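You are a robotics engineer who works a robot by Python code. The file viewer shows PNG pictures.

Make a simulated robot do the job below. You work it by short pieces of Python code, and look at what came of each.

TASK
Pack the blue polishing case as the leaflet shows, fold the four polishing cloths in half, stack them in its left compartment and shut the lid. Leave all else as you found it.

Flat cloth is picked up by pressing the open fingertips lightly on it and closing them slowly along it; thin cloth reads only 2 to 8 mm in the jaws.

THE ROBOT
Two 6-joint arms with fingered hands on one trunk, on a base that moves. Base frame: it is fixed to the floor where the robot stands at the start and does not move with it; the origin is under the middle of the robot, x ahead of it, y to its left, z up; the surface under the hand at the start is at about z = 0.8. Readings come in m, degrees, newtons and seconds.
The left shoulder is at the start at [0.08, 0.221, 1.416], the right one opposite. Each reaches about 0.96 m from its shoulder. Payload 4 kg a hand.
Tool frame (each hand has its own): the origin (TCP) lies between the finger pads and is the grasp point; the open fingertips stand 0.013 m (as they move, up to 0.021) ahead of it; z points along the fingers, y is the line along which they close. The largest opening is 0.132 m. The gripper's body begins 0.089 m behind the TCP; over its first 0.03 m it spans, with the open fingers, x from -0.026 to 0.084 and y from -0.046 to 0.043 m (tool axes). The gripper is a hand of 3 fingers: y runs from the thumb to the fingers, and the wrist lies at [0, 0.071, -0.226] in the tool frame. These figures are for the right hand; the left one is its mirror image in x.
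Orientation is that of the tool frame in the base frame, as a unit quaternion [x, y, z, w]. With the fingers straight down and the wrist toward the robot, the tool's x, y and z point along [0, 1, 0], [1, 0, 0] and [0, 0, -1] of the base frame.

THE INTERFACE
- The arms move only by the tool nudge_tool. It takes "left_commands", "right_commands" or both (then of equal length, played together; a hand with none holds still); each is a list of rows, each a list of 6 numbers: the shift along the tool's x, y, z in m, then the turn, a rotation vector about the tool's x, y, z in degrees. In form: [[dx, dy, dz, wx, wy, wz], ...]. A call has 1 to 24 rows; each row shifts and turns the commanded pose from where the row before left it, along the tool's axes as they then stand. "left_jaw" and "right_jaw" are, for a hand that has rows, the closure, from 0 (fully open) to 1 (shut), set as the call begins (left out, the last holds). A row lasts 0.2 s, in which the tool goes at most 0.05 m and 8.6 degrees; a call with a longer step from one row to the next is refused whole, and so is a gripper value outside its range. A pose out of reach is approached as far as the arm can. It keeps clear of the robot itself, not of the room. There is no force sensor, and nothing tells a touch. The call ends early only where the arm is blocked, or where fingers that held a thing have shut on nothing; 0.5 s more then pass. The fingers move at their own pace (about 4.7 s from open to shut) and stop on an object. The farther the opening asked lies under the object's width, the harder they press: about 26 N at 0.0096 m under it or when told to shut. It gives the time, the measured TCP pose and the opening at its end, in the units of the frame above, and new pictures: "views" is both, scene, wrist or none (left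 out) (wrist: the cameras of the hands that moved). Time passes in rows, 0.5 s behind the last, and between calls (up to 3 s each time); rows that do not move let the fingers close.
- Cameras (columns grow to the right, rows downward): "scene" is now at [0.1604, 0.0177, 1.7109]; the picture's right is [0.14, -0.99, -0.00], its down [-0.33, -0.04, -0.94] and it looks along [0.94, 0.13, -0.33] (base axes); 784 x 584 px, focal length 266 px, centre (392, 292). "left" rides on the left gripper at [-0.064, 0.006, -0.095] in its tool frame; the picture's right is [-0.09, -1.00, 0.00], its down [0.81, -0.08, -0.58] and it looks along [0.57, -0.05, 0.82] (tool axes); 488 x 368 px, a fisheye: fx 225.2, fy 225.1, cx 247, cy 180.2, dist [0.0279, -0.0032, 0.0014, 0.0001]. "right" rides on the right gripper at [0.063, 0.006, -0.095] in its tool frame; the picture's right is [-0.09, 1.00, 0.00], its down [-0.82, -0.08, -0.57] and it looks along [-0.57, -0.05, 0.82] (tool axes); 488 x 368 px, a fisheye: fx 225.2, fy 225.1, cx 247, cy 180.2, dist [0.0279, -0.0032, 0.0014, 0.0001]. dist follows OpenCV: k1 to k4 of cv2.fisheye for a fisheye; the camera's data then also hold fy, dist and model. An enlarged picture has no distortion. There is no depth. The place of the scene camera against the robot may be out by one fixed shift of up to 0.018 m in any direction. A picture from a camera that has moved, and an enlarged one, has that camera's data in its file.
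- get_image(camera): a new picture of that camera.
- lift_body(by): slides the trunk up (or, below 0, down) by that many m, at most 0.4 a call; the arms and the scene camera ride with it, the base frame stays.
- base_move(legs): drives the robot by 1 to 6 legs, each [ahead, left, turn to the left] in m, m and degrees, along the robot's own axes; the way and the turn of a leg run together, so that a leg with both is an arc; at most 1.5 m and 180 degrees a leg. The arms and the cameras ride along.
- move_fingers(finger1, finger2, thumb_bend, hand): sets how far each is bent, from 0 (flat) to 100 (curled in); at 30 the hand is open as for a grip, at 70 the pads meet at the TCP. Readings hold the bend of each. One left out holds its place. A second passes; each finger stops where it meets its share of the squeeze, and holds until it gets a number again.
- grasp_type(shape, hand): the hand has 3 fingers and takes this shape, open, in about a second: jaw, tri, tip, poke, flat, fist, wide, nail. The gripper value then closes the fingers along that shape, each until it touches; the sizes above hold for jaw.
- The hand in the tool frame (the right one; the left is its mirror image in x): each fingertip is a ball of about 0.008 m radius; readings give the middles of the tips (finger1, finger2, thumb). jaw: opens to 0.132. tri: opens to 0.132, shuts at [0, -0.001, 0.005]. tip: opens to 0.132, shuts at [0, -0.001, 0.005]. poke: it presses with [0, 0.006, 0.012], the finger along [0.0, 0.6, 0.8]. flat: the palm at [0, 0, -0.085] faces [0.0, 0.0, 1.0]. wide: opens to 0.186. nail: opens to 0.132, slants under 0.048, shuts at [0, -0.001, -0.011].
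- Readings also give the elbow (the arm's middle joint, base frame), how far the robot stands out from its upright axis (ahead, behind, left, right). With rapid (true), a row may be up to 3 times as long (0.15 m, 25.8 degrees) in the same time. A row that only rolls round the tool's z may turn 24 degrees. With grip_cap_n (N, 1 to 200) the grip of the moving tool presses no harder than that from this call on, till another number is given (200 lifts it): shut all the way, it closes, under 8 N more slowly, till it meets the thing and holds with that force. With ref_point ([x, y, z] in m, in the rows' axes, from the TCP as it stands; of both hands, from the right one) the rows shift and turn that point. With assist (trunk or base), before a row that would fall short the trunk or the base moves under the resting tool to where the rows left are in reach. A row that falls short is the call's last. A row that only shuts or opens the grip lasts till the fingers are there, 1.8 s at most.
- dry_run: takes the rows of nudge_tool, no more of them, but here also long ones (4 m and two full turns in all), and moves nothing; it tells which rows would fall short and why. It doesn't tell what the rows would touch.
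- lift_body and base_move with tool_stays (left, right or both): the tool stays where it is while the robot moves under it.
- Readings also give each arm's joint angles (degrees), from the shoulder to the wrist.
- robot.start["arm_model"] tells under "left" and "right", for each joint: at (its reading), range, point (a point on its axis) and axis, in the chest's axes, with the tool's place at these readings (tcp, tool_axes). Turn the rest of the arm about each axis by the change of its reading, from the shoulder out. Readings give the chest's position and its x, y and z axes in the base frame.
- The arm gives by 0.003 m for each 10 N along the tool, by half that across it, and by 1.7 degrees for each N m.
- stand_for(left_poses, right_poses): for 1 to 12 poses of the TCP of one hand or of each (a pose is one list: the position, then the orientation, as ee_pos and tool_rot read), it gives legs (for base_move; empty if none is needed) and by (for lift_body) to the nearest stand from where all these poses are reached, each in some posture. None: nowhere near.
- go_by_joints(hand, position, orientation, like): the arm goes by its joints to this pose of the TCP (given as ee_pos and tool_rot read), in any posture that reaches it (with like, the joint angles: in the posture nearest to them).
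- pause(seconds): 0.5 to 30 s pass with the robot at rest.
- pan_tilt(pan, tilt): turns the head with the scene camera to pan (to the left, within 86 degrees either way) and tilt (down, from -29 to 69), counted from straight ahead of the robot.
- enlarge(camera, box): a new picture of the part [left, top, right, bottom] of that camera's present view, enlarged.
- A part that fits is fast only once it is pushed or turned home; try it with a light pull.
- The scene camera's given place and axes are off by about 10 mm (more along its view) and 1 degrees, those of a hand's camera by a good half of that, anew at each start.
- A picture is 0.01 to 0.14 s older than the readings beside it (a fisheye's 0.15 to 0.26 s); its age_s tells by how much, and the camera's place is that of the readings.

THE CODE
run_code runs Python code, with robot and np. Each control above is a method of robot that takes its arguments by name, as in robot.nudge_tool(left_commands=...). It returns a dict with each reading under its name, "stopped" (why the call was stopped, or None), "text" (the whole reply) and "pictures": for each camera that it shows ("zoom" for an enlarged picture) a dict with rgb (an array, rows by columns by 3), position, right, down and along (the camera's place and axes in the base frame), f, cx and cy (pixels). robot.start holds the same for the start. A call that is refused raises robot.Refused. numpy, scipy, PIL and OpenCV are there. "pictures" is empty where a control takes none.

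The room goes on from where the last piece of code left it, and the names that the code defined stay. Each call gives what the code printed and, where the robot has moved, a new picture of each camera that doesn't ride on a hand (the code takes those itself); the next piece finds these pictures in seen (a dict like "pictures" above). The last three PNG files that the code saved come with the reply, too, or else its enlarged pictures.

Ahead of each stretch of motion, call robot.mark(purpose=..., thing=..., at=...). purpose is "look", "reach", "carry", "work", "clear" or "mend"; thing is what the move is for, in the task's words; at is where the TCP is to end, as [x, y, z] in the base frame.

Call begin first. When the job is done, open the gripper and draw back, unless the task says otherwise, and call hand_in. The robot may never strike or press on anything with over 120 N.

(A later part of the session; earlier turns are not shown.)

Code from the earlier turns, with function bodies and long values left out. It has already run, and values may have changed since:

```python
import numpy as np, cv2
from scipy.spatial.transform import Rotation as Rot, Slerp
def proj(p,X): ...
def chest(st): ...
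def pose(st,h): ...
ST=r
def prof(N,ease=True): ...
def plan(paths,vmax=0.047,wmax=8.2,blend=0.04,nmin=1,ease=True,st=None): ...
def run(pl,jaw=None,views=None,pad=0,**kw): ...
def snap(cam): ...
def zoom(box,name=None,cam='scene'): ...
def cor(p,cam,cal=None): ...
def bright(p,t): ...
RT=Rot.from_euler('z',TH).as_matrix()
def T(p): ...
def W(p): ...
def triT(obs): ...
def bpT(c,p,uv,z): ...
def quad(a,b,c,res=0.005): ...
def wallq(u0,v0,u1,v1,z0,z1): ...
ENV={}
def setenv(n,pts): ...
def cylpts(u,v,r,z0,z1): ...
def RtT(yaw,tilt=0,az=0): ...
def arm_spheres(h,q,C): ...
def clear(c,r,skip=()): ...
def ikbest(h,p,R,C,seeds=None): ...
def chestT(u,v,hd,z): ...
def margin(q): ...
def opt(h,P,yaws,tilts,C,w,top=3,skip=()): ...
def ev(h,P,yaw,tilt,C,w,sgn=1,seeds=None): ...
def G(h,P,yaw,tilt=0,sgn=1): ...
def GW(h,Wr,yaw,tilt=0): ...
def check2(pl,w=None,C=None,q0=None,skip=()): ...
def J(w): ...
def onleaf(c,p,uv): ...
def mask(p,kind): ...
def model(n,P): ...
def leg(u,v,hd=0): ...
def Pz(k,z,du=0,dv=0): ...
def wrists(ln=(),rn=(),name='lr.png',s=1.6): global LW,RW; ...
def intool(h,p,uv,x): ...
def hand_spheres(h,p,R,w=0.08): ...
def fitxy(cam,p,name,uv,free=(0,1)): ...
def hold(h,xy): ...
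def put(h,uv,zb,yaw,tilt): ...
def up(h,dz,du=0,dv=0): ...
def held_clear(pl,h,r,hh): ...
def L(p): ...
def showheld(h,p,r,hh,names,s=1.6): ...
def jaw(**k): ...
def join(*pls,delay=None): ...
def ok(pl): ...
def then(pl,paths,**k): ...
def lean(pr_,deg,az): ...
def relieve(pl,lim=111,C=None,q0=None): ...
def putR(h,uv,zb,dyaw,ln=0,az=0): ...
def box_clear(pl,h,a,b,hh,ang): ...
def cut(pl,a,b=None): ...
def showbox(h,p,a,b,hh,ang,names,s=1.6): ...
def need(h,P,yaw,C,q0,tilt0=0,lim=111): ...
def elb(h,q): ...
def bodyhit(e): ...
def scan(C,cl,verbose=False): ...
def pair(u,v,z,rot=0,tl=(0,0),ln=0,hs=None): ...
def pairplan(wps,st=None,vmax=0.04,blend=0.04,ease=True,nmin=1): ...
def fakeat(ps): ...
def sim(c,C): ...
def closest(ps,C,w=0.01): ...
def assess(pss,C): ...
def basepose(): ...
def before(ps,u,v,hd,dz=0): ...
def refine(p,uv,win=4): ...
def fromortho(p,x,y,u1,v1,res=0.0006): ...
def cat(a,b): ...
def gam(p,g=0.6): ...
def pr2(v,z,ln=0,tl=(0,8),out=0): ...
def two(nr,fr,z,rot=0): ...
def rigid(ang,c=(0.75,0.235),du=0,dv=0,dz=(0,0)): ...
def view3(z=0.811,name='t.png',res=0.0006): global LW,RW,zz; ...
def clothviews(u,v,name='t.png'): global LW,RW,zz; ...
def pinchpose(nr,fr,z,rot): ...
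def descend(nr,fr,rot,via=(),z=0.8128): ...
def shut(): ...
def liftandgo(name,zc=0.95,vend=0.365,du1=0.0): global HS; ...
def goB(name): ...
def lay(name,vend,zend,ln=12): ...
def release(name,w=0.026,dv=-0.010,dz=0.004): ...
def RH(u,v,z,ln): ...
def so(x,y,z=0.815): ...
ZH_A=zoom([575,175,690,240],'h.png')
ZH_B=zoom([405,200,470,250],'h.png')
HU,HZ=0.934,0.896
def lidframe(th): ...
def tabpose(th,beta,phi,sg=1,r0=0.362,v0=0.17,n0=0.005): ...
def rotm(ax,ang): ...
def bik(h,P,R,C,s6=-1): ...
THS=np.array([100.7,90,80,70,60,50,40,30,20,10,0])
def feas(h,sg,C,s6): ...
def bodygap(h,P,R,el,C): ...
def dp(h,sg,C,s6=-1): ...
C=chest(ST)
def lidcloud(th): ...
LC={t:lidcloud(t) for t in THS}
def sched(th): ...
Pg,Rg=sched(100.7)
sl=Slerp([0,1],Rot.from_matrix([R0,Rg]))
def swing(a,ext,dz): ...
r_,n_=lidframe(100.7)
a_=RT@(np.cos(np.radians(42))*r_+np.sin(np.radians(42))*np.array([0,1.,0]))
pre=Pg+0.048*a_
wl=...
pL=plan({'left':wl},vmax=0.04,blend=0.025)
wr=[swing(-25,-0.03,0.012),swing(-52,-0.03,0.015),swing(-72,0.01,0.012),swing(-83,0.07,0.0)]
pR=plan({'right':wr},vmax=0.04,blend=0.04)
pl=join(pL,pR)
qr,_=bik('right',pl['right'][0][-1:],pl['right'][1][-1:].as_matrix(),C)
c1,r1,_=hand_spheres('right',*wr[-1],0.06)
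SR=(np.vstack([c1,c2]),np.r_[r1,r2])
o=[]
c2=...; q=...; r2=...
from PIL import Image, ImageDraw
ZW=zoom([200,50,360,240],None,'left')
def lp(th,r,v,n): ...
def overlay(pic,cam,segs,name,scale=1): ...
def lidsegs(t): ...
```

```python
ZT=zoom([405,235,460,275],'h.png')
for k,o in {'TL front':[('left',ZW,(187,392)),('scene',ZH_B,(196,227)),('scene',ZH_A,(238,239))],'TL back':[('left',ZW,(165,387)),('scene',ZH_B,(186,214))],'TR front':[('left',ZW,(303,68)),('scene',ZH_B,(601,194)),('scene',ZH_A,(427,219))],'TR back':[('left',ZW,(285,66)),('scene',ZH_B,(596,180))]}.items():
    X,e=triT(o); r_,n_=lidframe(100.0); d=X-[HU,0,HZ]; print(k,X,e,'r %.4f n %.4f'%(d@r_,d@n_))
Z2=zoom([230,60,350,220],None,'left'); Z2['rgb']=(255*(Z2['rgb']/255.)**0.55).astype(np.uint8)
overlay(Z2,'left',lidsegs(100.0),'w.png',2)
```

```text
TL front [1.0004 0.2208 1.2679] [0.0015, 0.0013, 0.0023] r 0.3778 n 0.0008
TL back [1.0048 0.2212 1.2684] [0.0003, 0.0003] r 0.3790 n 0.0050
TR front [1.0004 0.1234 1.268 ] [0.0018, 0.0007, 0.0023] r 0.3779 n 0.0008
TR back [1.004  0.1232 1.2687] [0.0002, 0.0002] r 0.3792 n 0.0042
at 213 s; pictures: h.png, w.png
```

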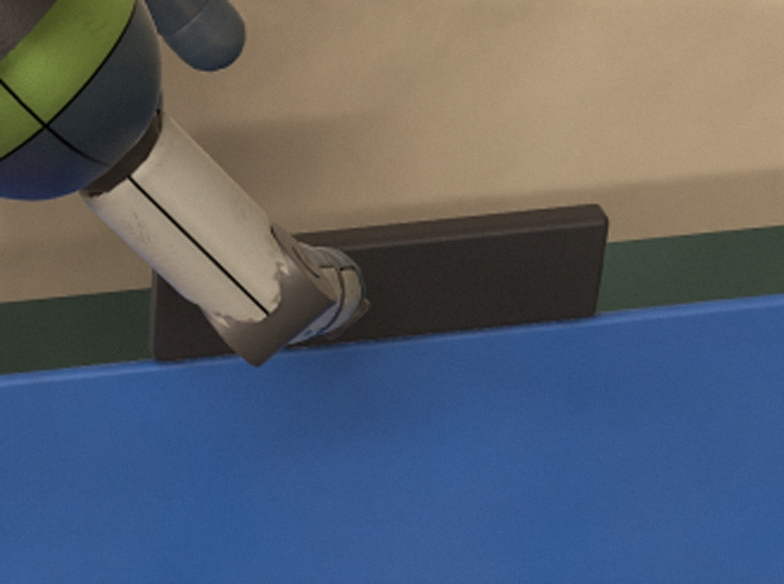

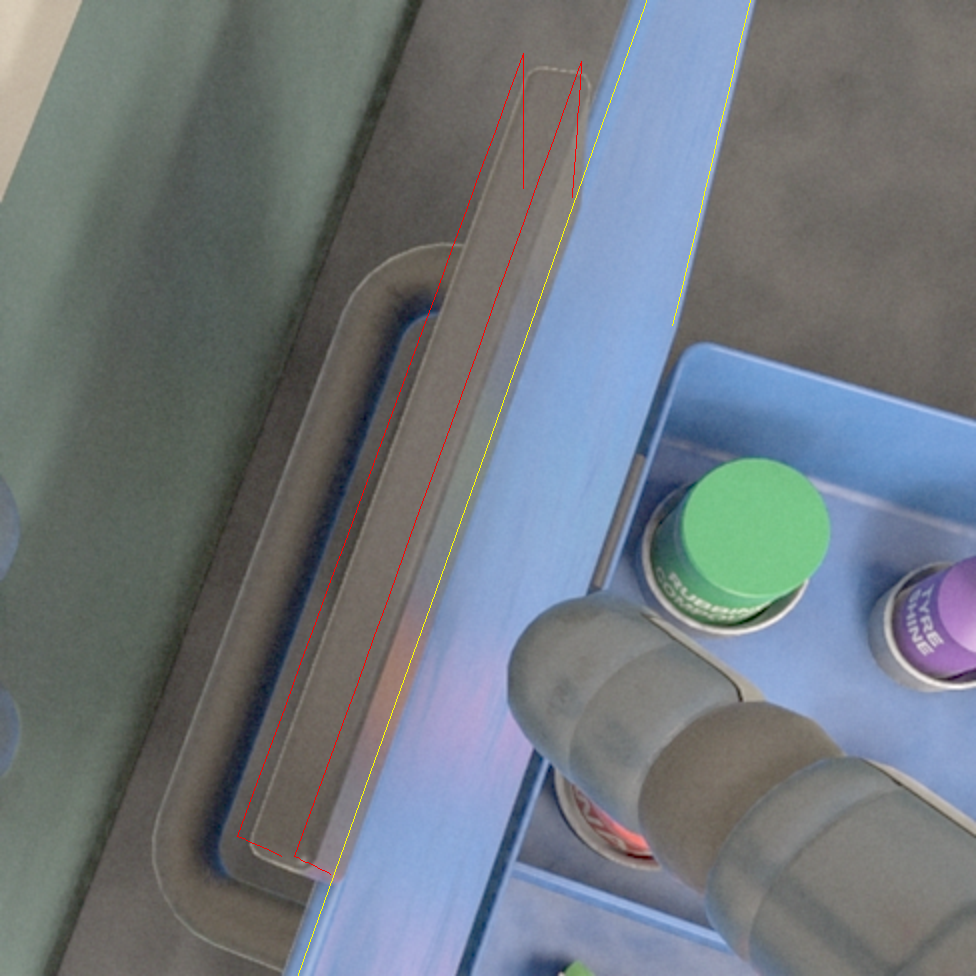

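```python
def sched(th):
    b=np.interp(th,[0,20,50,75,100.7],[32,32,36,42,42]); f=np.interp(th,[0,20,50,75,100.7],[24,10,-9,-21,-26]); r0=np.interp(th,[0,30,100.7],[0.363,0.362,0.359])
    return tabpose(th,b,f,1,r0=r0,n0=0.003)
Pg,Rg=sched(100.0)
pl=plan({'left':[(Pg+0.025*a_,Rg),(Pg,Rg)]},vmax=0.014,blend=0.01); print(len(pl['left'][0]))
if ok(pl):
    robot.mark(purpose="reach", thing="lid of the blue polishing case (tab)", at=L(Pg))
    r=run(pl,jaw={'left':J(0.016)},pad=1,grip_cap_n=20); LW=snap('left'); overlay(LW,'left',lidsegs(100.0),'w.png',2)
    print(ST['left_fingertips'])
```

```text
6
left [0.9453 0.3649 1.2522] err mm [0.4 0.3 0.2] deg 0.3 w 0.0168 q [-17.3, 53.2, 0.0, 50.6, 49.5, -101.1, 36.3]
[[-0.0124, 0.0164, 0.0047], [0.012, 0.0162, 0.0053], [0.0001, -0.0182, 0.0041]]
at 216 s; pictures: scene, w.png
```

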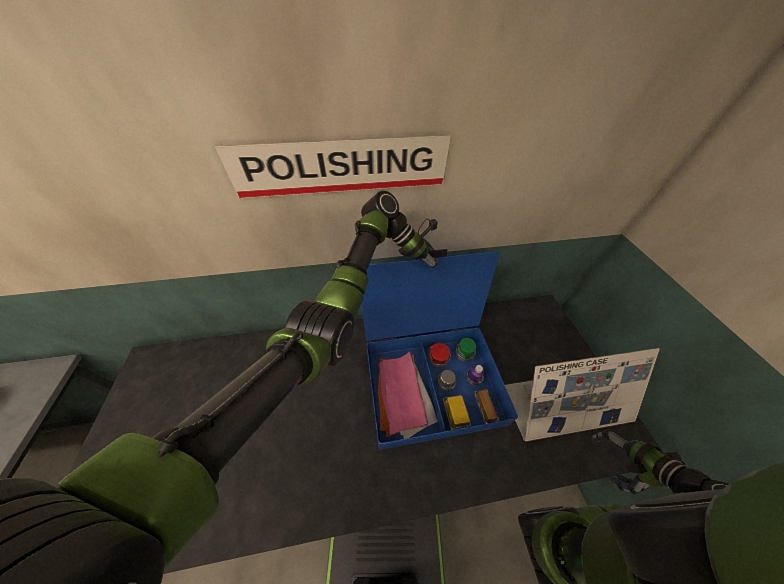

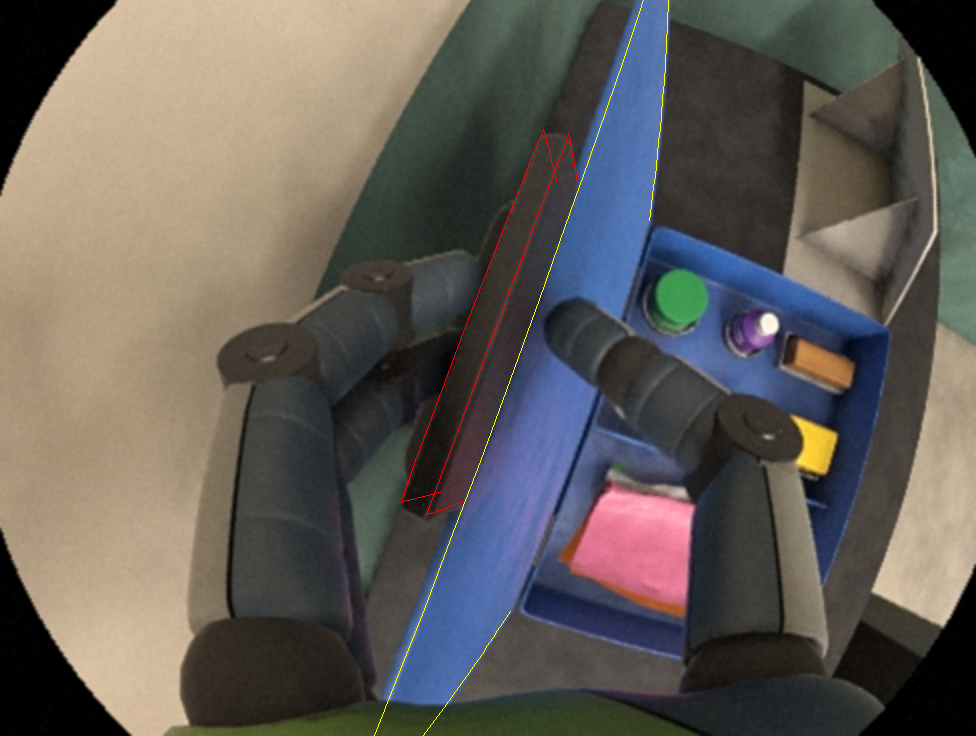

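```python
def arc(t0,t1,n,ease=True):
    s=prof(n,ease); s=np.asarray(s); s=s if s[0]==0 else np.r_[0,s]
    ps=[pose(ST,'left')]+[sched(t0+(t1-t0)*x) for x in s[1:]]
    return {'left':(np.array([p[0] for p in ps]),Rot.from_matrix(np.array([p[1] for p in ps])))}
pl=arc(100,60,11); print(np.round(np.linalg.norm(np.diff(pl['left'][0],axis=0),axis=1),3)); check2(pl,{'left':0.016},skip=('lid',))
if ok(pl):
    robot.mark(purpose="work", thing="lid of the blue polishing case (shut)", at=L(sched(0)[0]))
    r=run(pl); LW=snap('left'); overlay(LW,'left',lidsegs(60),'w.png',2); print(r['stopped'],ST['left_fingertips'])
```

```text
[0.015 0.026 0.026 0.026 0.026 0.026 0.026 0.026 0.026 0.021 0.01 ]
left rows 11 maxerr 0.00 at 11 qmin [ -38.   11.    0.   48.   24. -104.   35.] qmax [-17.  54.   0. 113.  50. -98.  41.] qend [-38.  11.   0. 113.  24. -98.  38.] maxstep 12.0 elbow end [0.35 0.63 1.22] elbow zmin 1.22
    left hand clear (0.082, 'walls', 0) arm clear (0.0701, 'walls', 0)
    between arms 0.273 at 11
left [0.7052 0.3181 1.2122] err mm [-0.3  1.3  0.1] deg 0.4 w 0.0156 q [-38.7, 11.0, 0.0, 113.4, 23.6, -98.6, 38.0]
None [[-0.0124, 0.0164, 0.0047], [0.012, 0.0162, 0.0053], [-0.0002, -0.0177, 0.0047]]
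at 218 s; pictures: scene, w.png
```

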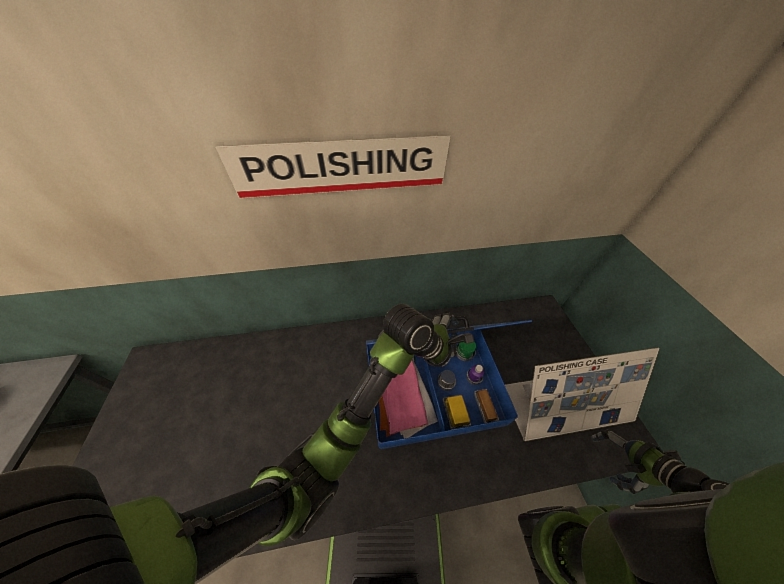

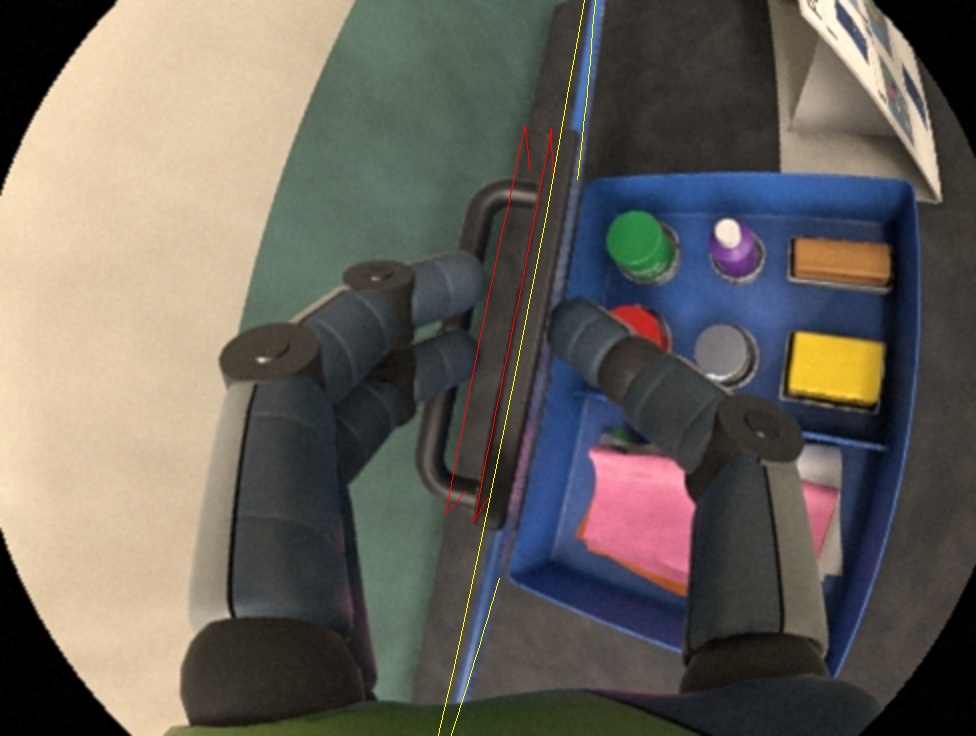

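```python
pl=arc(60,6,13); print(np.round(np.linalg.norm(np.diff(pl['left'][0],axis=0),axis=1),3)); check2(pl,{'left':0.016},skip=('lid',))
if ok(pl):
    r=run(pl); LW=snap('left'); overlay(LW,'left',lidsegs(5.2)+[(W((0.58,0.0,0.893)),W((0.58,0.39,0.893)),'lime')],'w.png',2); print(r['stopped'],ST['left_fingertips'])
    P,R=pose(ST,'left'); print('tips',[T(P+R@np.array(t)) for t in ST['left_fingertips']])
    P,R=sched(0); print('end tips',[T(P+R@np.array(t)) for t in ST['left_fingertips']])
```

```text
[0.016 0.029 0.029 0.029 0.029 0.029 0.029 0.029 0.029 0.029 0.029 0.023 0.012]
left rows 13 maxerr 0.00 at 11 qmin [-76.  -5.   0.  80. -20. -98.  38.] qmax [-38.  11.   0. 115.  24. -62.  61.] qend [-76.  -1.   0.  80. -20. -62.  61.] maxstep 6.0 elbow end [0.27 0.66 1.21] elbow zmin 1.20
    left hand clear (0.0234, 'case', 13) arm clear (0.15, 'case', 13)
    between arms 0.090 at 11
left [0.5264 0.2799 0.9378] err mm [ 0.7 -0.5 -0.8] deg 0.2 w 0.0173 q [-76.2, -1.3, 0.0, 79.4, -21.0, -61.6, 61.6]
None [[-0.0124, 0.0164, 0.0047], [0.012, 0.0162, 0.0053], [0.0, -0.0157, 0.0031]]
tips [array([0.5743, 0.1555, 0.9514]), array([0.5876, 0.176 , 0.9496]), array([0.5674, 0.1726, 0.9223])]
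end tips [array([0.5706, 0.1556, 0.9137]), array([0.584 , 0.1761, 0.9133]), array([0.5649, 0.1738, 0.885 ])]
at 221 s; pictures: scene, w.png
```

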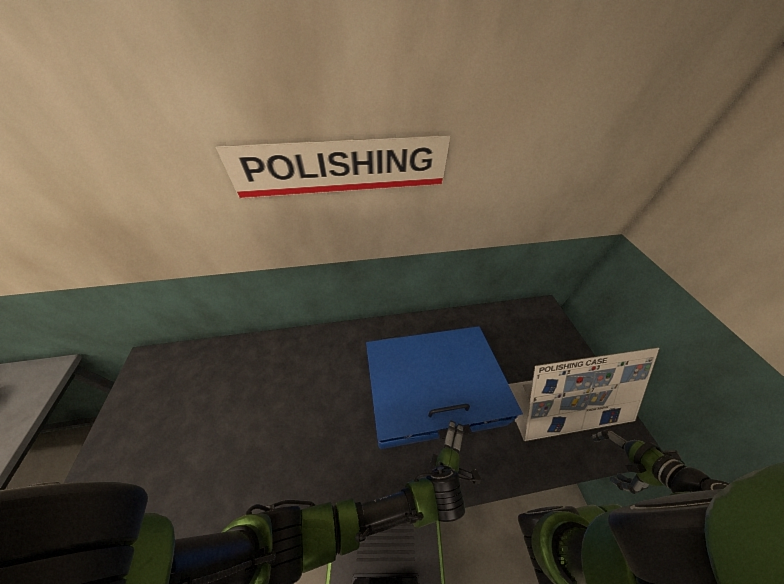

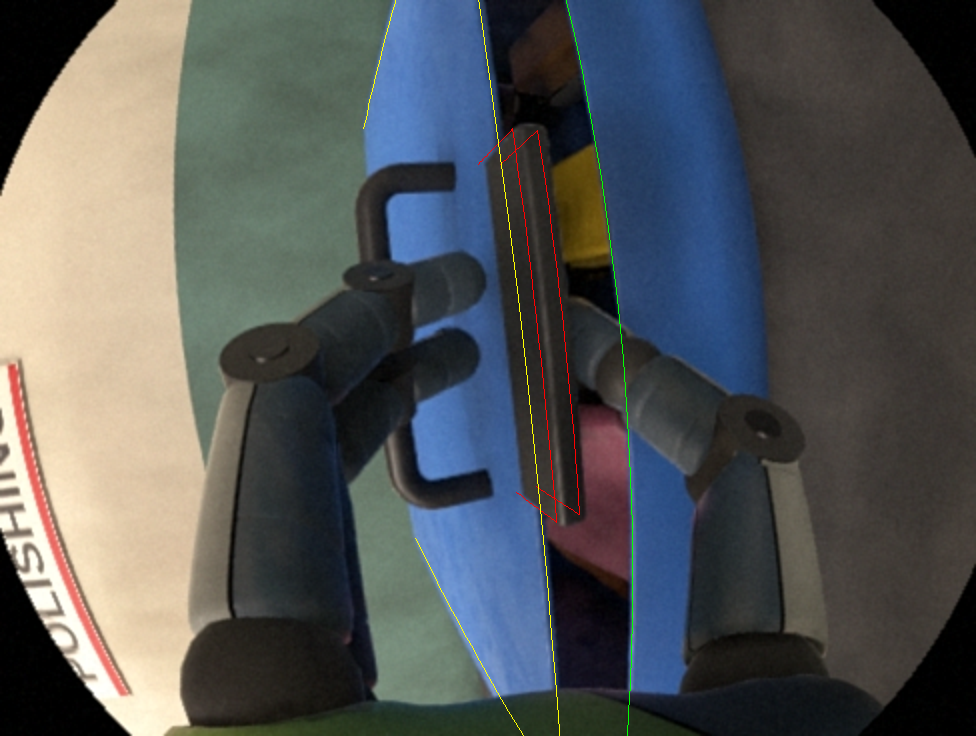

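```python
pl=arc(6,0.5,4); P,R=sched(0); 
pl=then(pl,{'left':[(P+[0,0,-0.0065],R)]},vmax=0.004); print([T(p) for p in pl['left'][0]])
if ok(pl):
    r=run(pl,pad=1); LW=snap('left'); overlay(LW,'left',lidsegs(0)+[(W((0.58,0.0,0.893)),W((0.58,0.39,0.893)),'lime')],'w.png',2); print(r['stopped'],ST['left_fingertips'],ST['left_bend'])
    P,R=pose(ST,'left'); print('tips',[T(P+R@np.array(t)) for t in ST['left_fingertips']])
    Z2=zoom([200,0,400,368],'z.png','left')
```

```text
[array([0.571 , 0.1713, 0.9378]), array([0.5697, 0.172 , 0.9321]), array([0.5687, 0.172 , 0.9203]), array([0.5681, 0.1719, 0.9085]), array([0.568 , 0.1719, 0.9038]), array([0.568 , 0.1719, 0.902 ]), array([0.5679, 0.1719, 0.8987]), array([0.5679, 0.1719, 0.8954]), array([0.5679, 0.1719, 0.8941])]
left [0.5219 0.2796 0.896 ] err mm [-1.3 -0.3  1.9] deg 0.3 w 0.0156 q [-77.8, 2.4, 0.0, 67.1, -25.6, -56.4, 67.0]
None [[-0.0123, 0.0166, 0.0064], [0.0119, 0.0174, 0.0055], [-0.0008, -0.017, 0.0039]] [64.0, 65.0, 65.0]
tips [array([0.5708, 0.1549, 0.9086]), array([0.5831, 0.1757, 0.9096]), array([0.5633, 0.1729, 0.8789])]
at 224 s; pictures: scene, w.png, z.png
```

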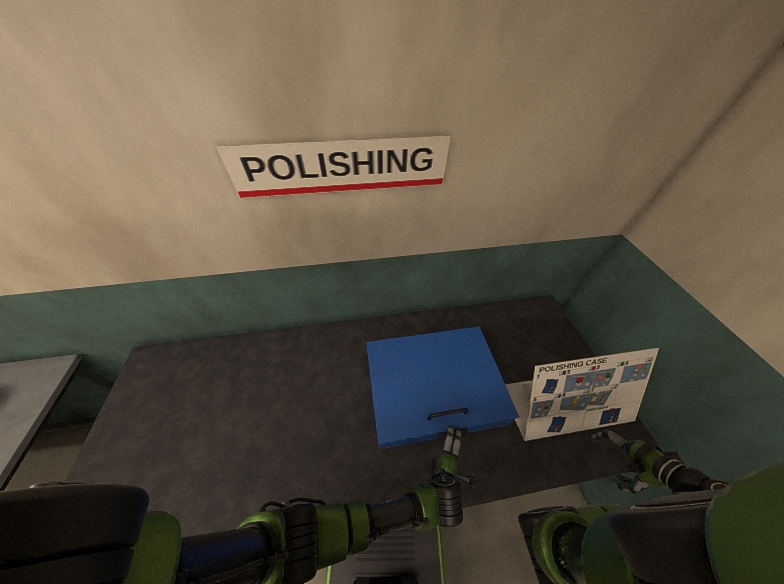

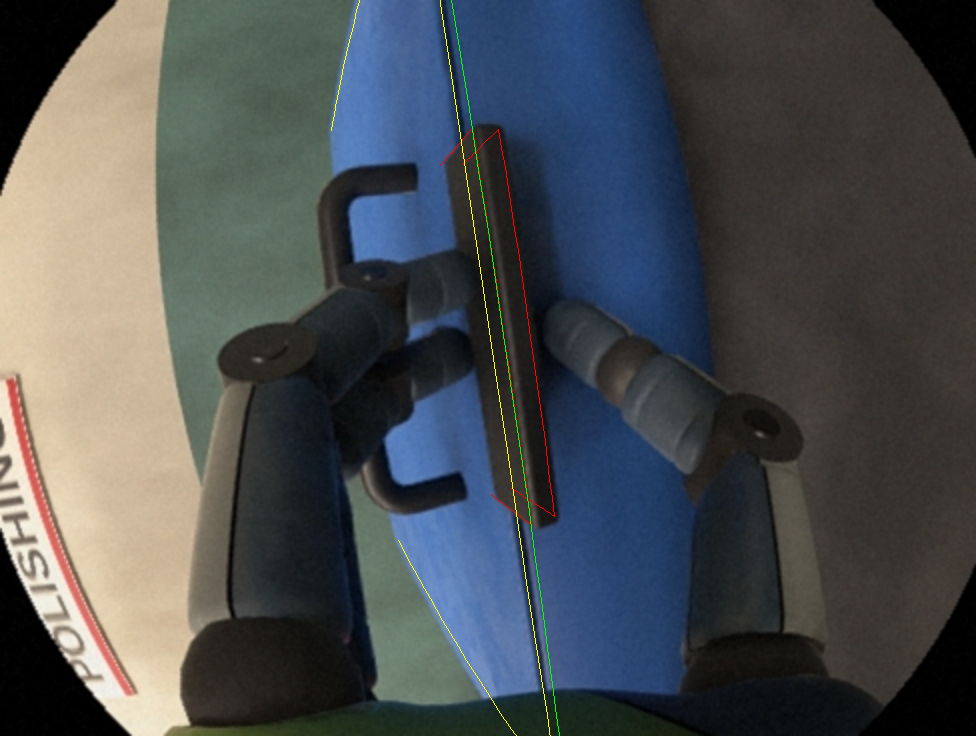

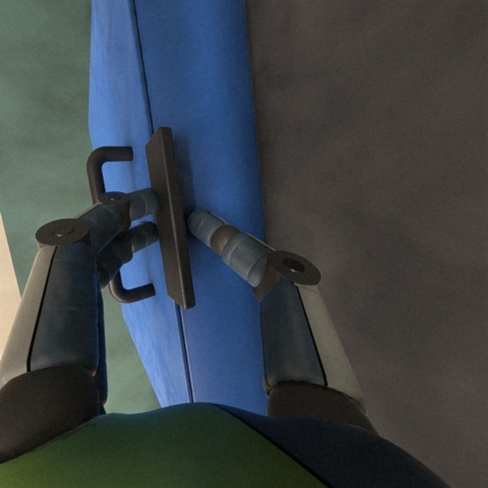

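```python
Za=zoom([235,250,305,345],None,'left'); Zb=zoom([190,0,260,85],None,'left'); Zc=zoom([330,160,440,260],None,'right') 
RW=snap('right'); uv=proj(cor(RW,'right'),np.array([W((0.58,-0.058,0.893)),W((0.93,-0.058,0.893)),W((0.58,0.4,0.893))])); print(uv)
Zc=zoom([uv[0,0]-50,uv[0,1]-40,uv[0,0]+50,uv[0,1]+60],None,'right')
g_=lambda p:(255*(p['rgb']/255.)**0.6).astype(np.uint8)
Image.fromarray(np.hstack([g_(Za),g_(Zb),g_(Zc)])).save('z.png')
Image.fromarray(g_(RW)).resize((976,736),Image.BICUBIC).save('r.png')
for p in(Za,Zb): print(p['f'],T(p['position']))
```

```text
[[153.2776 207.2528]
 [ 32.6605 173.5358]
 [198.0899 319.7089]]
834.6 [0.4602 0.162  0.9407]
836.2 [0.4602 0.162  0.9407]
at 224 s; pictures: z.png, r.png
```

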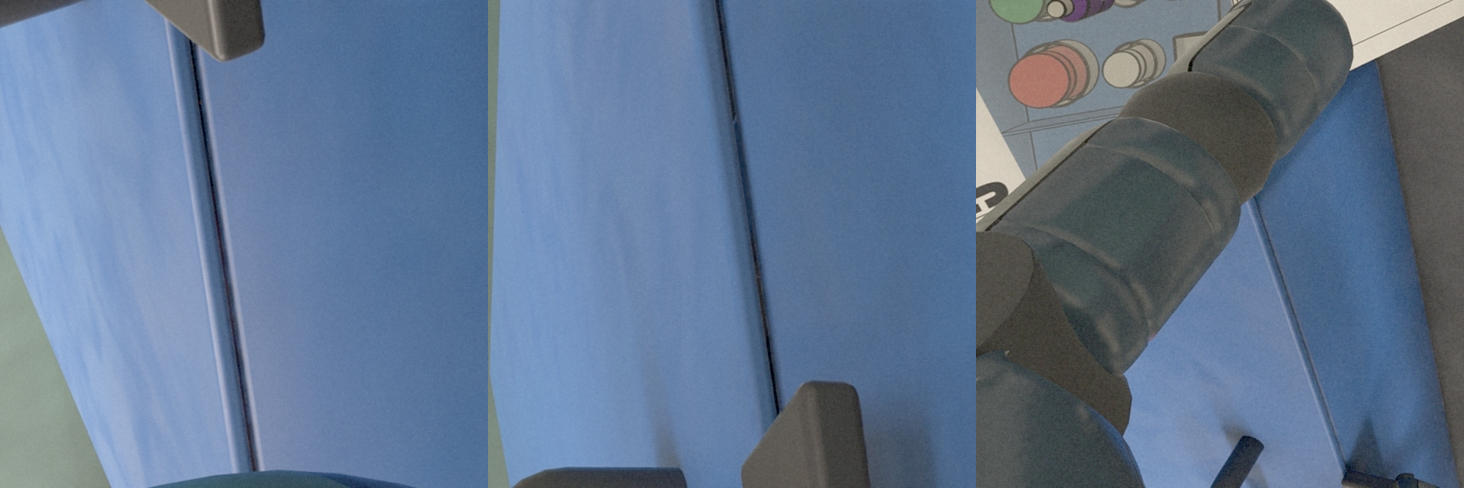

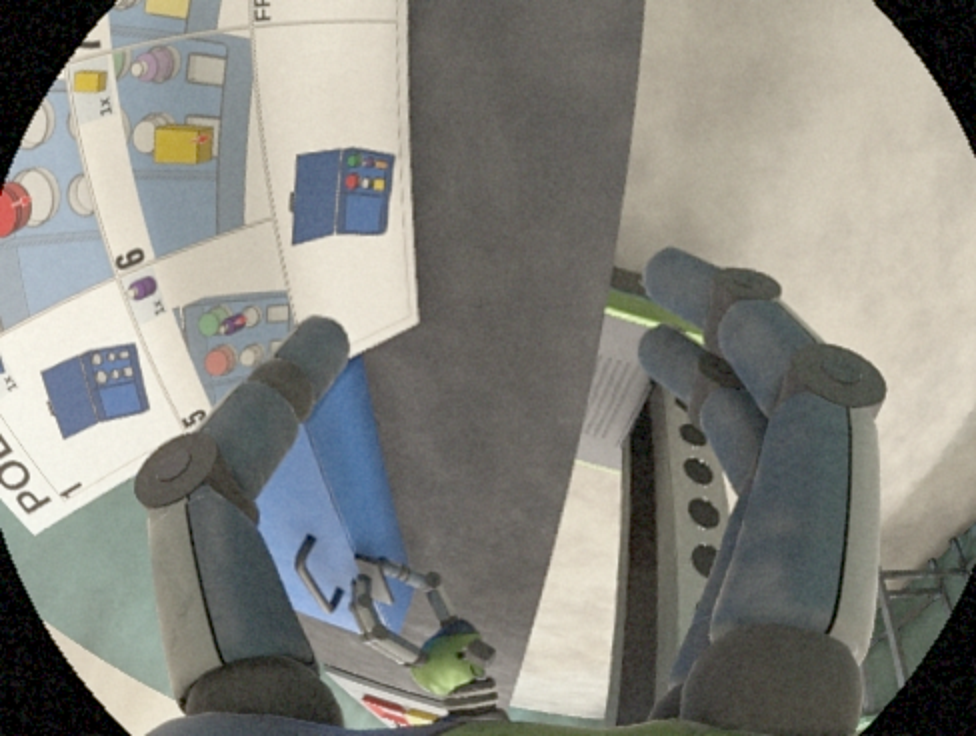

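```python
ENV['lid']=LC[0.0]
P,R=pose(ST,'left'); M=Rot.from_euler('z',18,degrees=True).as_matrix()
w=[(P+W([-0.002,0.001,0.003]),R),(P+W([-0.012,0.008,0.005]),R),(P+W([-0.04,0.028,0.016]),R)]
pl=plan({'left':w},vmax=0.011,blend=0.004)
pl=then(pl,{'left':[(W((0.505,0.25,0.97)),R),(W((0.52,0.35,1.04)),lean((0,M@R),-8,0)[1])]},vmax=0.035,blend=0.03)
check2(pl,{'left':0.06})
q,el=bik('left',pl['left'][0],pl['left'][1].as_matrix(),chest(ST)); print(bodygap('left',pl['left'][0],pl['left'][1].as_matrix(),el,chest(ST)).round(3))
print([clear(*hand_spheres('left',p,R_,min(0.016+0.0056*max(i-1,0),0.1))[:2]) for i,(p,R_) in enumerate(zip(pl['left'][0],pl['left'][1].as_matrix()))])
good=ok(pl); print(good)
```

```text
left rows 14 maxerr 0.00 at 5 qmin [-88. -23.   0.  67. -25. -91.  66.] qmax [-77.   3.   0. 119. -18. -56.  81.] qend [-86. -23.   0. 119. -18. -91.  81.] maxstep 8.0 elbow end [0.25 0.8  1.22] elbow zmin 1.20
    left hand clear (0.0147, 'case', 0) arm clear (0.1045, 'lid', 0)
    between arms 0.111 at 7
[0.094 0.094 0.094 0.091 0.088 0.086 0.085 0.085 0.082 0.078 0.079 0.079 0.08  0.081 0.081]
[(-0.0029, 'lid'), (0.0005, 'lid'), (0.0051, 'lid'), (0.0109, 'lid'), (0.0168, 'lid'), (0.0229, 'lid'), (0.0273, 'lid'), (0.0346, 'lid'), (0.0459, 'lid'), (0.065, 'lid'), (0.0862, 'lid'), (0.0982, 'lid'), (0.1073, 'lid'), (0.1154, 'lid'), (0.1193, 'lid')]
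True
at 224 s; pictures: scene
```

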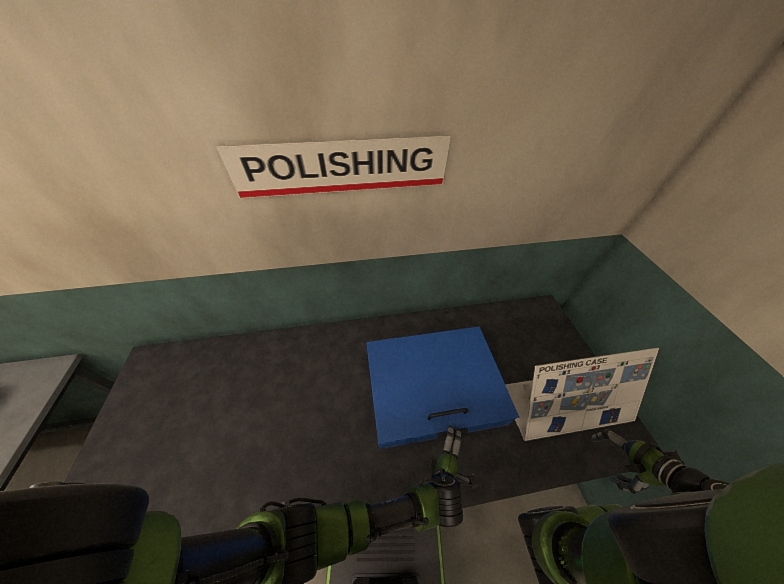

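```python
M=Rot.from_euler('z',28,degrees=True).as_matrix()
pl=plan({'left':w},vmax=0.011,blend=0.004)
pl=then(pl,{'left':[(W((0.52,0.25,0.98)),Rot.from_euler('z',6,degrees=True).as_matrix()@R),(W((0.56,0.42,1.06)),lean((0,M@R),-3,0)[1])]},vmax=0.035,blend=0.03)
check2(pl,{'left':0.06})
cl=[clear(*hand_spheres('left',p,R_,min(0.016+0.0056*max(i-1,0),0.1))[:2])[0] for i,(p,R_) in enumerate(zip(pl['left'][0],pl['left'][1].as_matrix()))]; print(cl)
if ok(pl) and min(cl[5:])>0.015:
    robot.mark(purpose="clear", thing="lid of the blue polishing case", at=L(pl['left'][0][-1]))
    r=run(pl,jaw={'left':J(0.10)}); print(r['stopped']); wrists()
    Zf=zoom([350,310,535,460],'z.png')
```

```text
left rows 16 maxerr 0.00 at 5 qmin [-87. -29.   0.  67. -25. -93.  66.] qmax [-77.   3.   0. 124. -23. -56.  85.] qend [-81. -29.   0. 124. -23. -93.  85.] maxstep 8.0 elbow end [0.23 0.84 1.24] elbow zmin 1.20
    left hand clear (0.0147, 'case', 0) arm clear (0.1045, 'lid', 0)
    between arms 0.103 at 8
[-0.0029, 0.0005, 0.0051, 0.0109, 0.0168, 0.0229, 0.0273, 0.0314, 0.0388, 0.058, 0.0789, 0.0823, 0.0872, 0.0931, 0.1001, 0.1063, 0.1099]
left [0.4689 0.5213 1.0579] err mm [ 2.1 -0.3 -2.1] deg 0.0 w 0.0982 q [-82.0, -29.1, 0.0, 123.6, -23.1, -92.6, 85.9]
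None
Traceback (most recent call last):
  File "code155", line 8, in <module>
    r=run(pl,jaw={'left':J(0.10)}); print(r['stopped']); wrists()
                                                         ~~~~~~^^
  File "code37", line 10, in wrists
    save(np.hstack([overlay(LW,'left',ln,s),overlay(RW,'right',rn,s)]),name)
                    ~~~~~~~^^^^^^^^^^^^^^^^
  File "code147", line 9, in overlay
    im.save(name)
    ~~~~~~~^^^^^^
ValueError: unknown file extension:
at 228 s; pictures: scene
```

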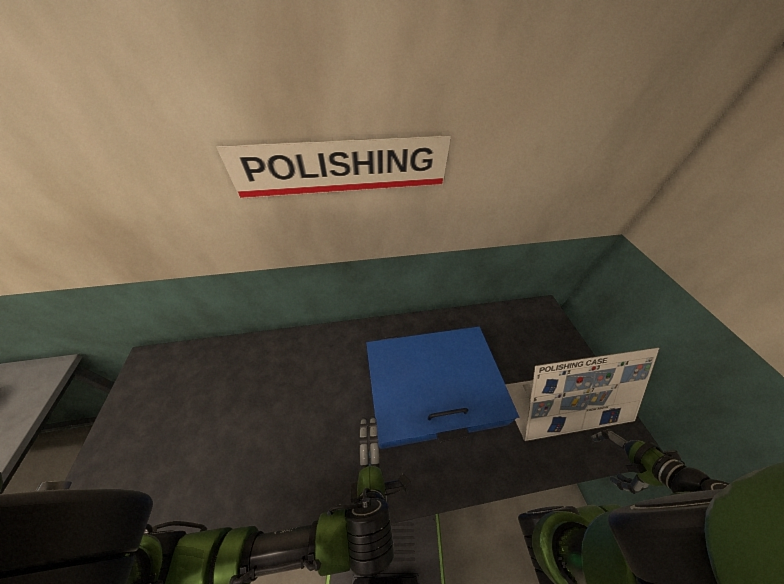

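```python
LW=snap('left'); RW=snap('right')
Zf=zoom([350,310,535,460])
uv=proj(cor(LW,'left'),np.array([W((0.58,0.39,0.893)),W((0.58,0.17,0.893)),W((0.93,0.4,0.893))])); print(uv)
lo=np.maximum(uv.min(0)-30,0); hi=np.minimum(uv.max(0)+30,[487,367])
Za=zoom([*lo,*hi],None,'left')
uv=proj(cor(RW,'right'),np.array([W((0.58,0.1,0.893))]))[0]; Zc=zoom([uv[0]-45,uv[1]-45,uv[0]+45,uv[1]+55],None,'right')
Image.fromarray(Zf['rgb']).save('a.png')
Image.fromarray(np.hstack([g_(Za),g_(Zc)])).save('b.png')
Image.fromarray(g_(LW)).resize((976,736),Image.BICUBIC).save('c.png')
print(ST['left_gripper_width'],ST['right_gripper_width'],T(ST['left_ee_pos']),T(ST['right_ee_pos']))
```

```text
[[391.7958 104.8313]
 [409.8471 -91.9534]
 [236.5837  70.3739]]
0.0982 0.0804 [0.562  0.4193 1.0579] [ 0.4301 -0.2047  0.9831]
at 228 s; pictures: a.png, b.png, c.png
```

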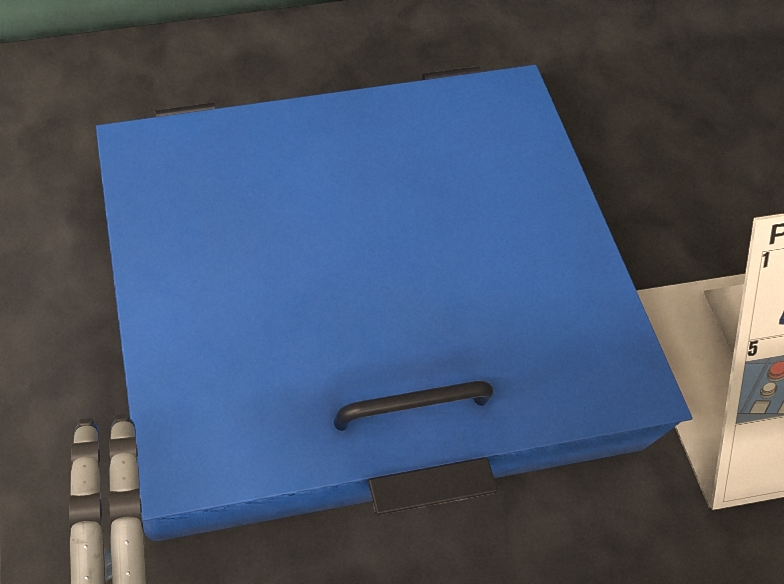

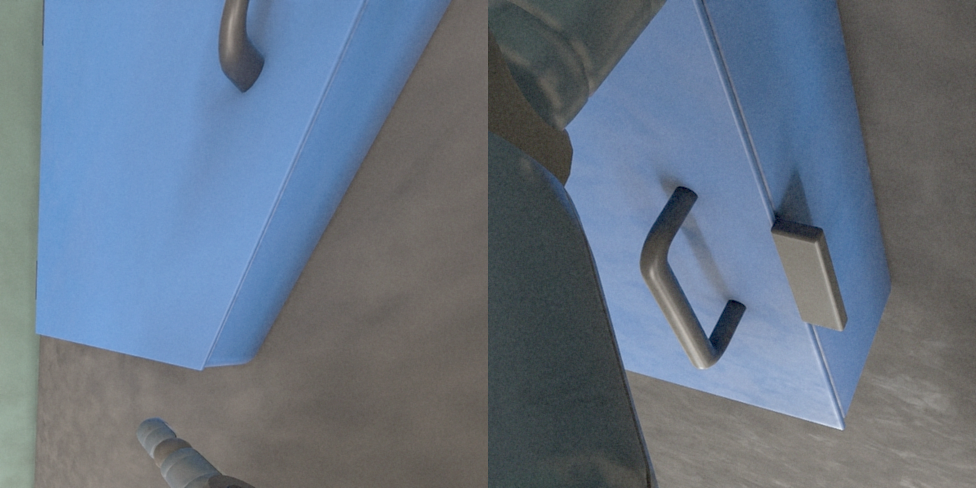

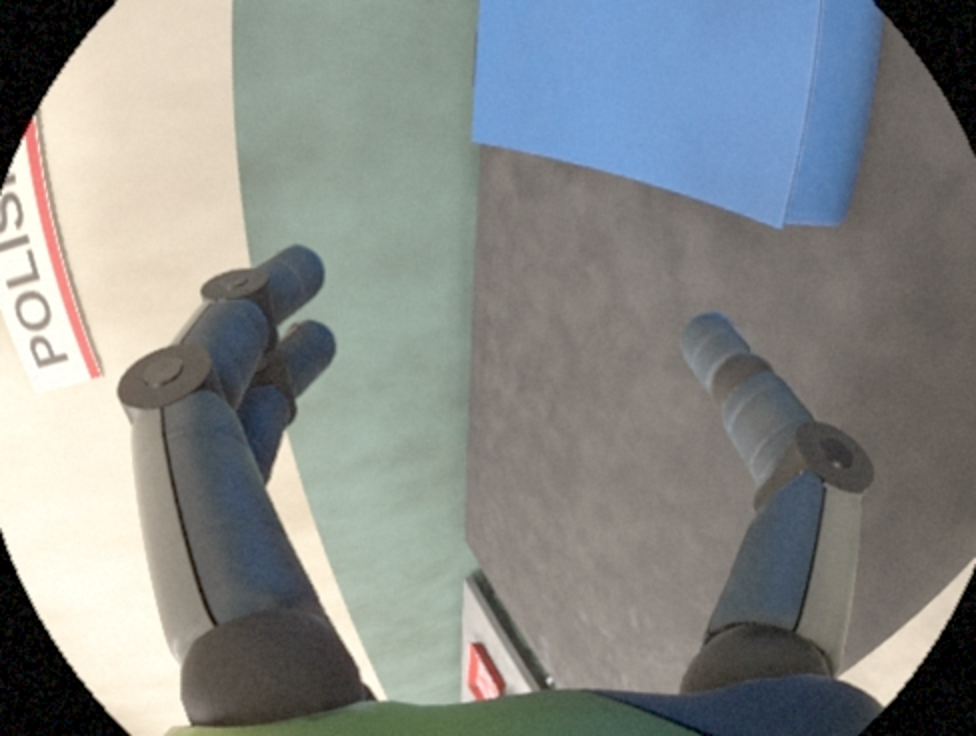

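Request:
hand_in()

```text
Handed in.
```

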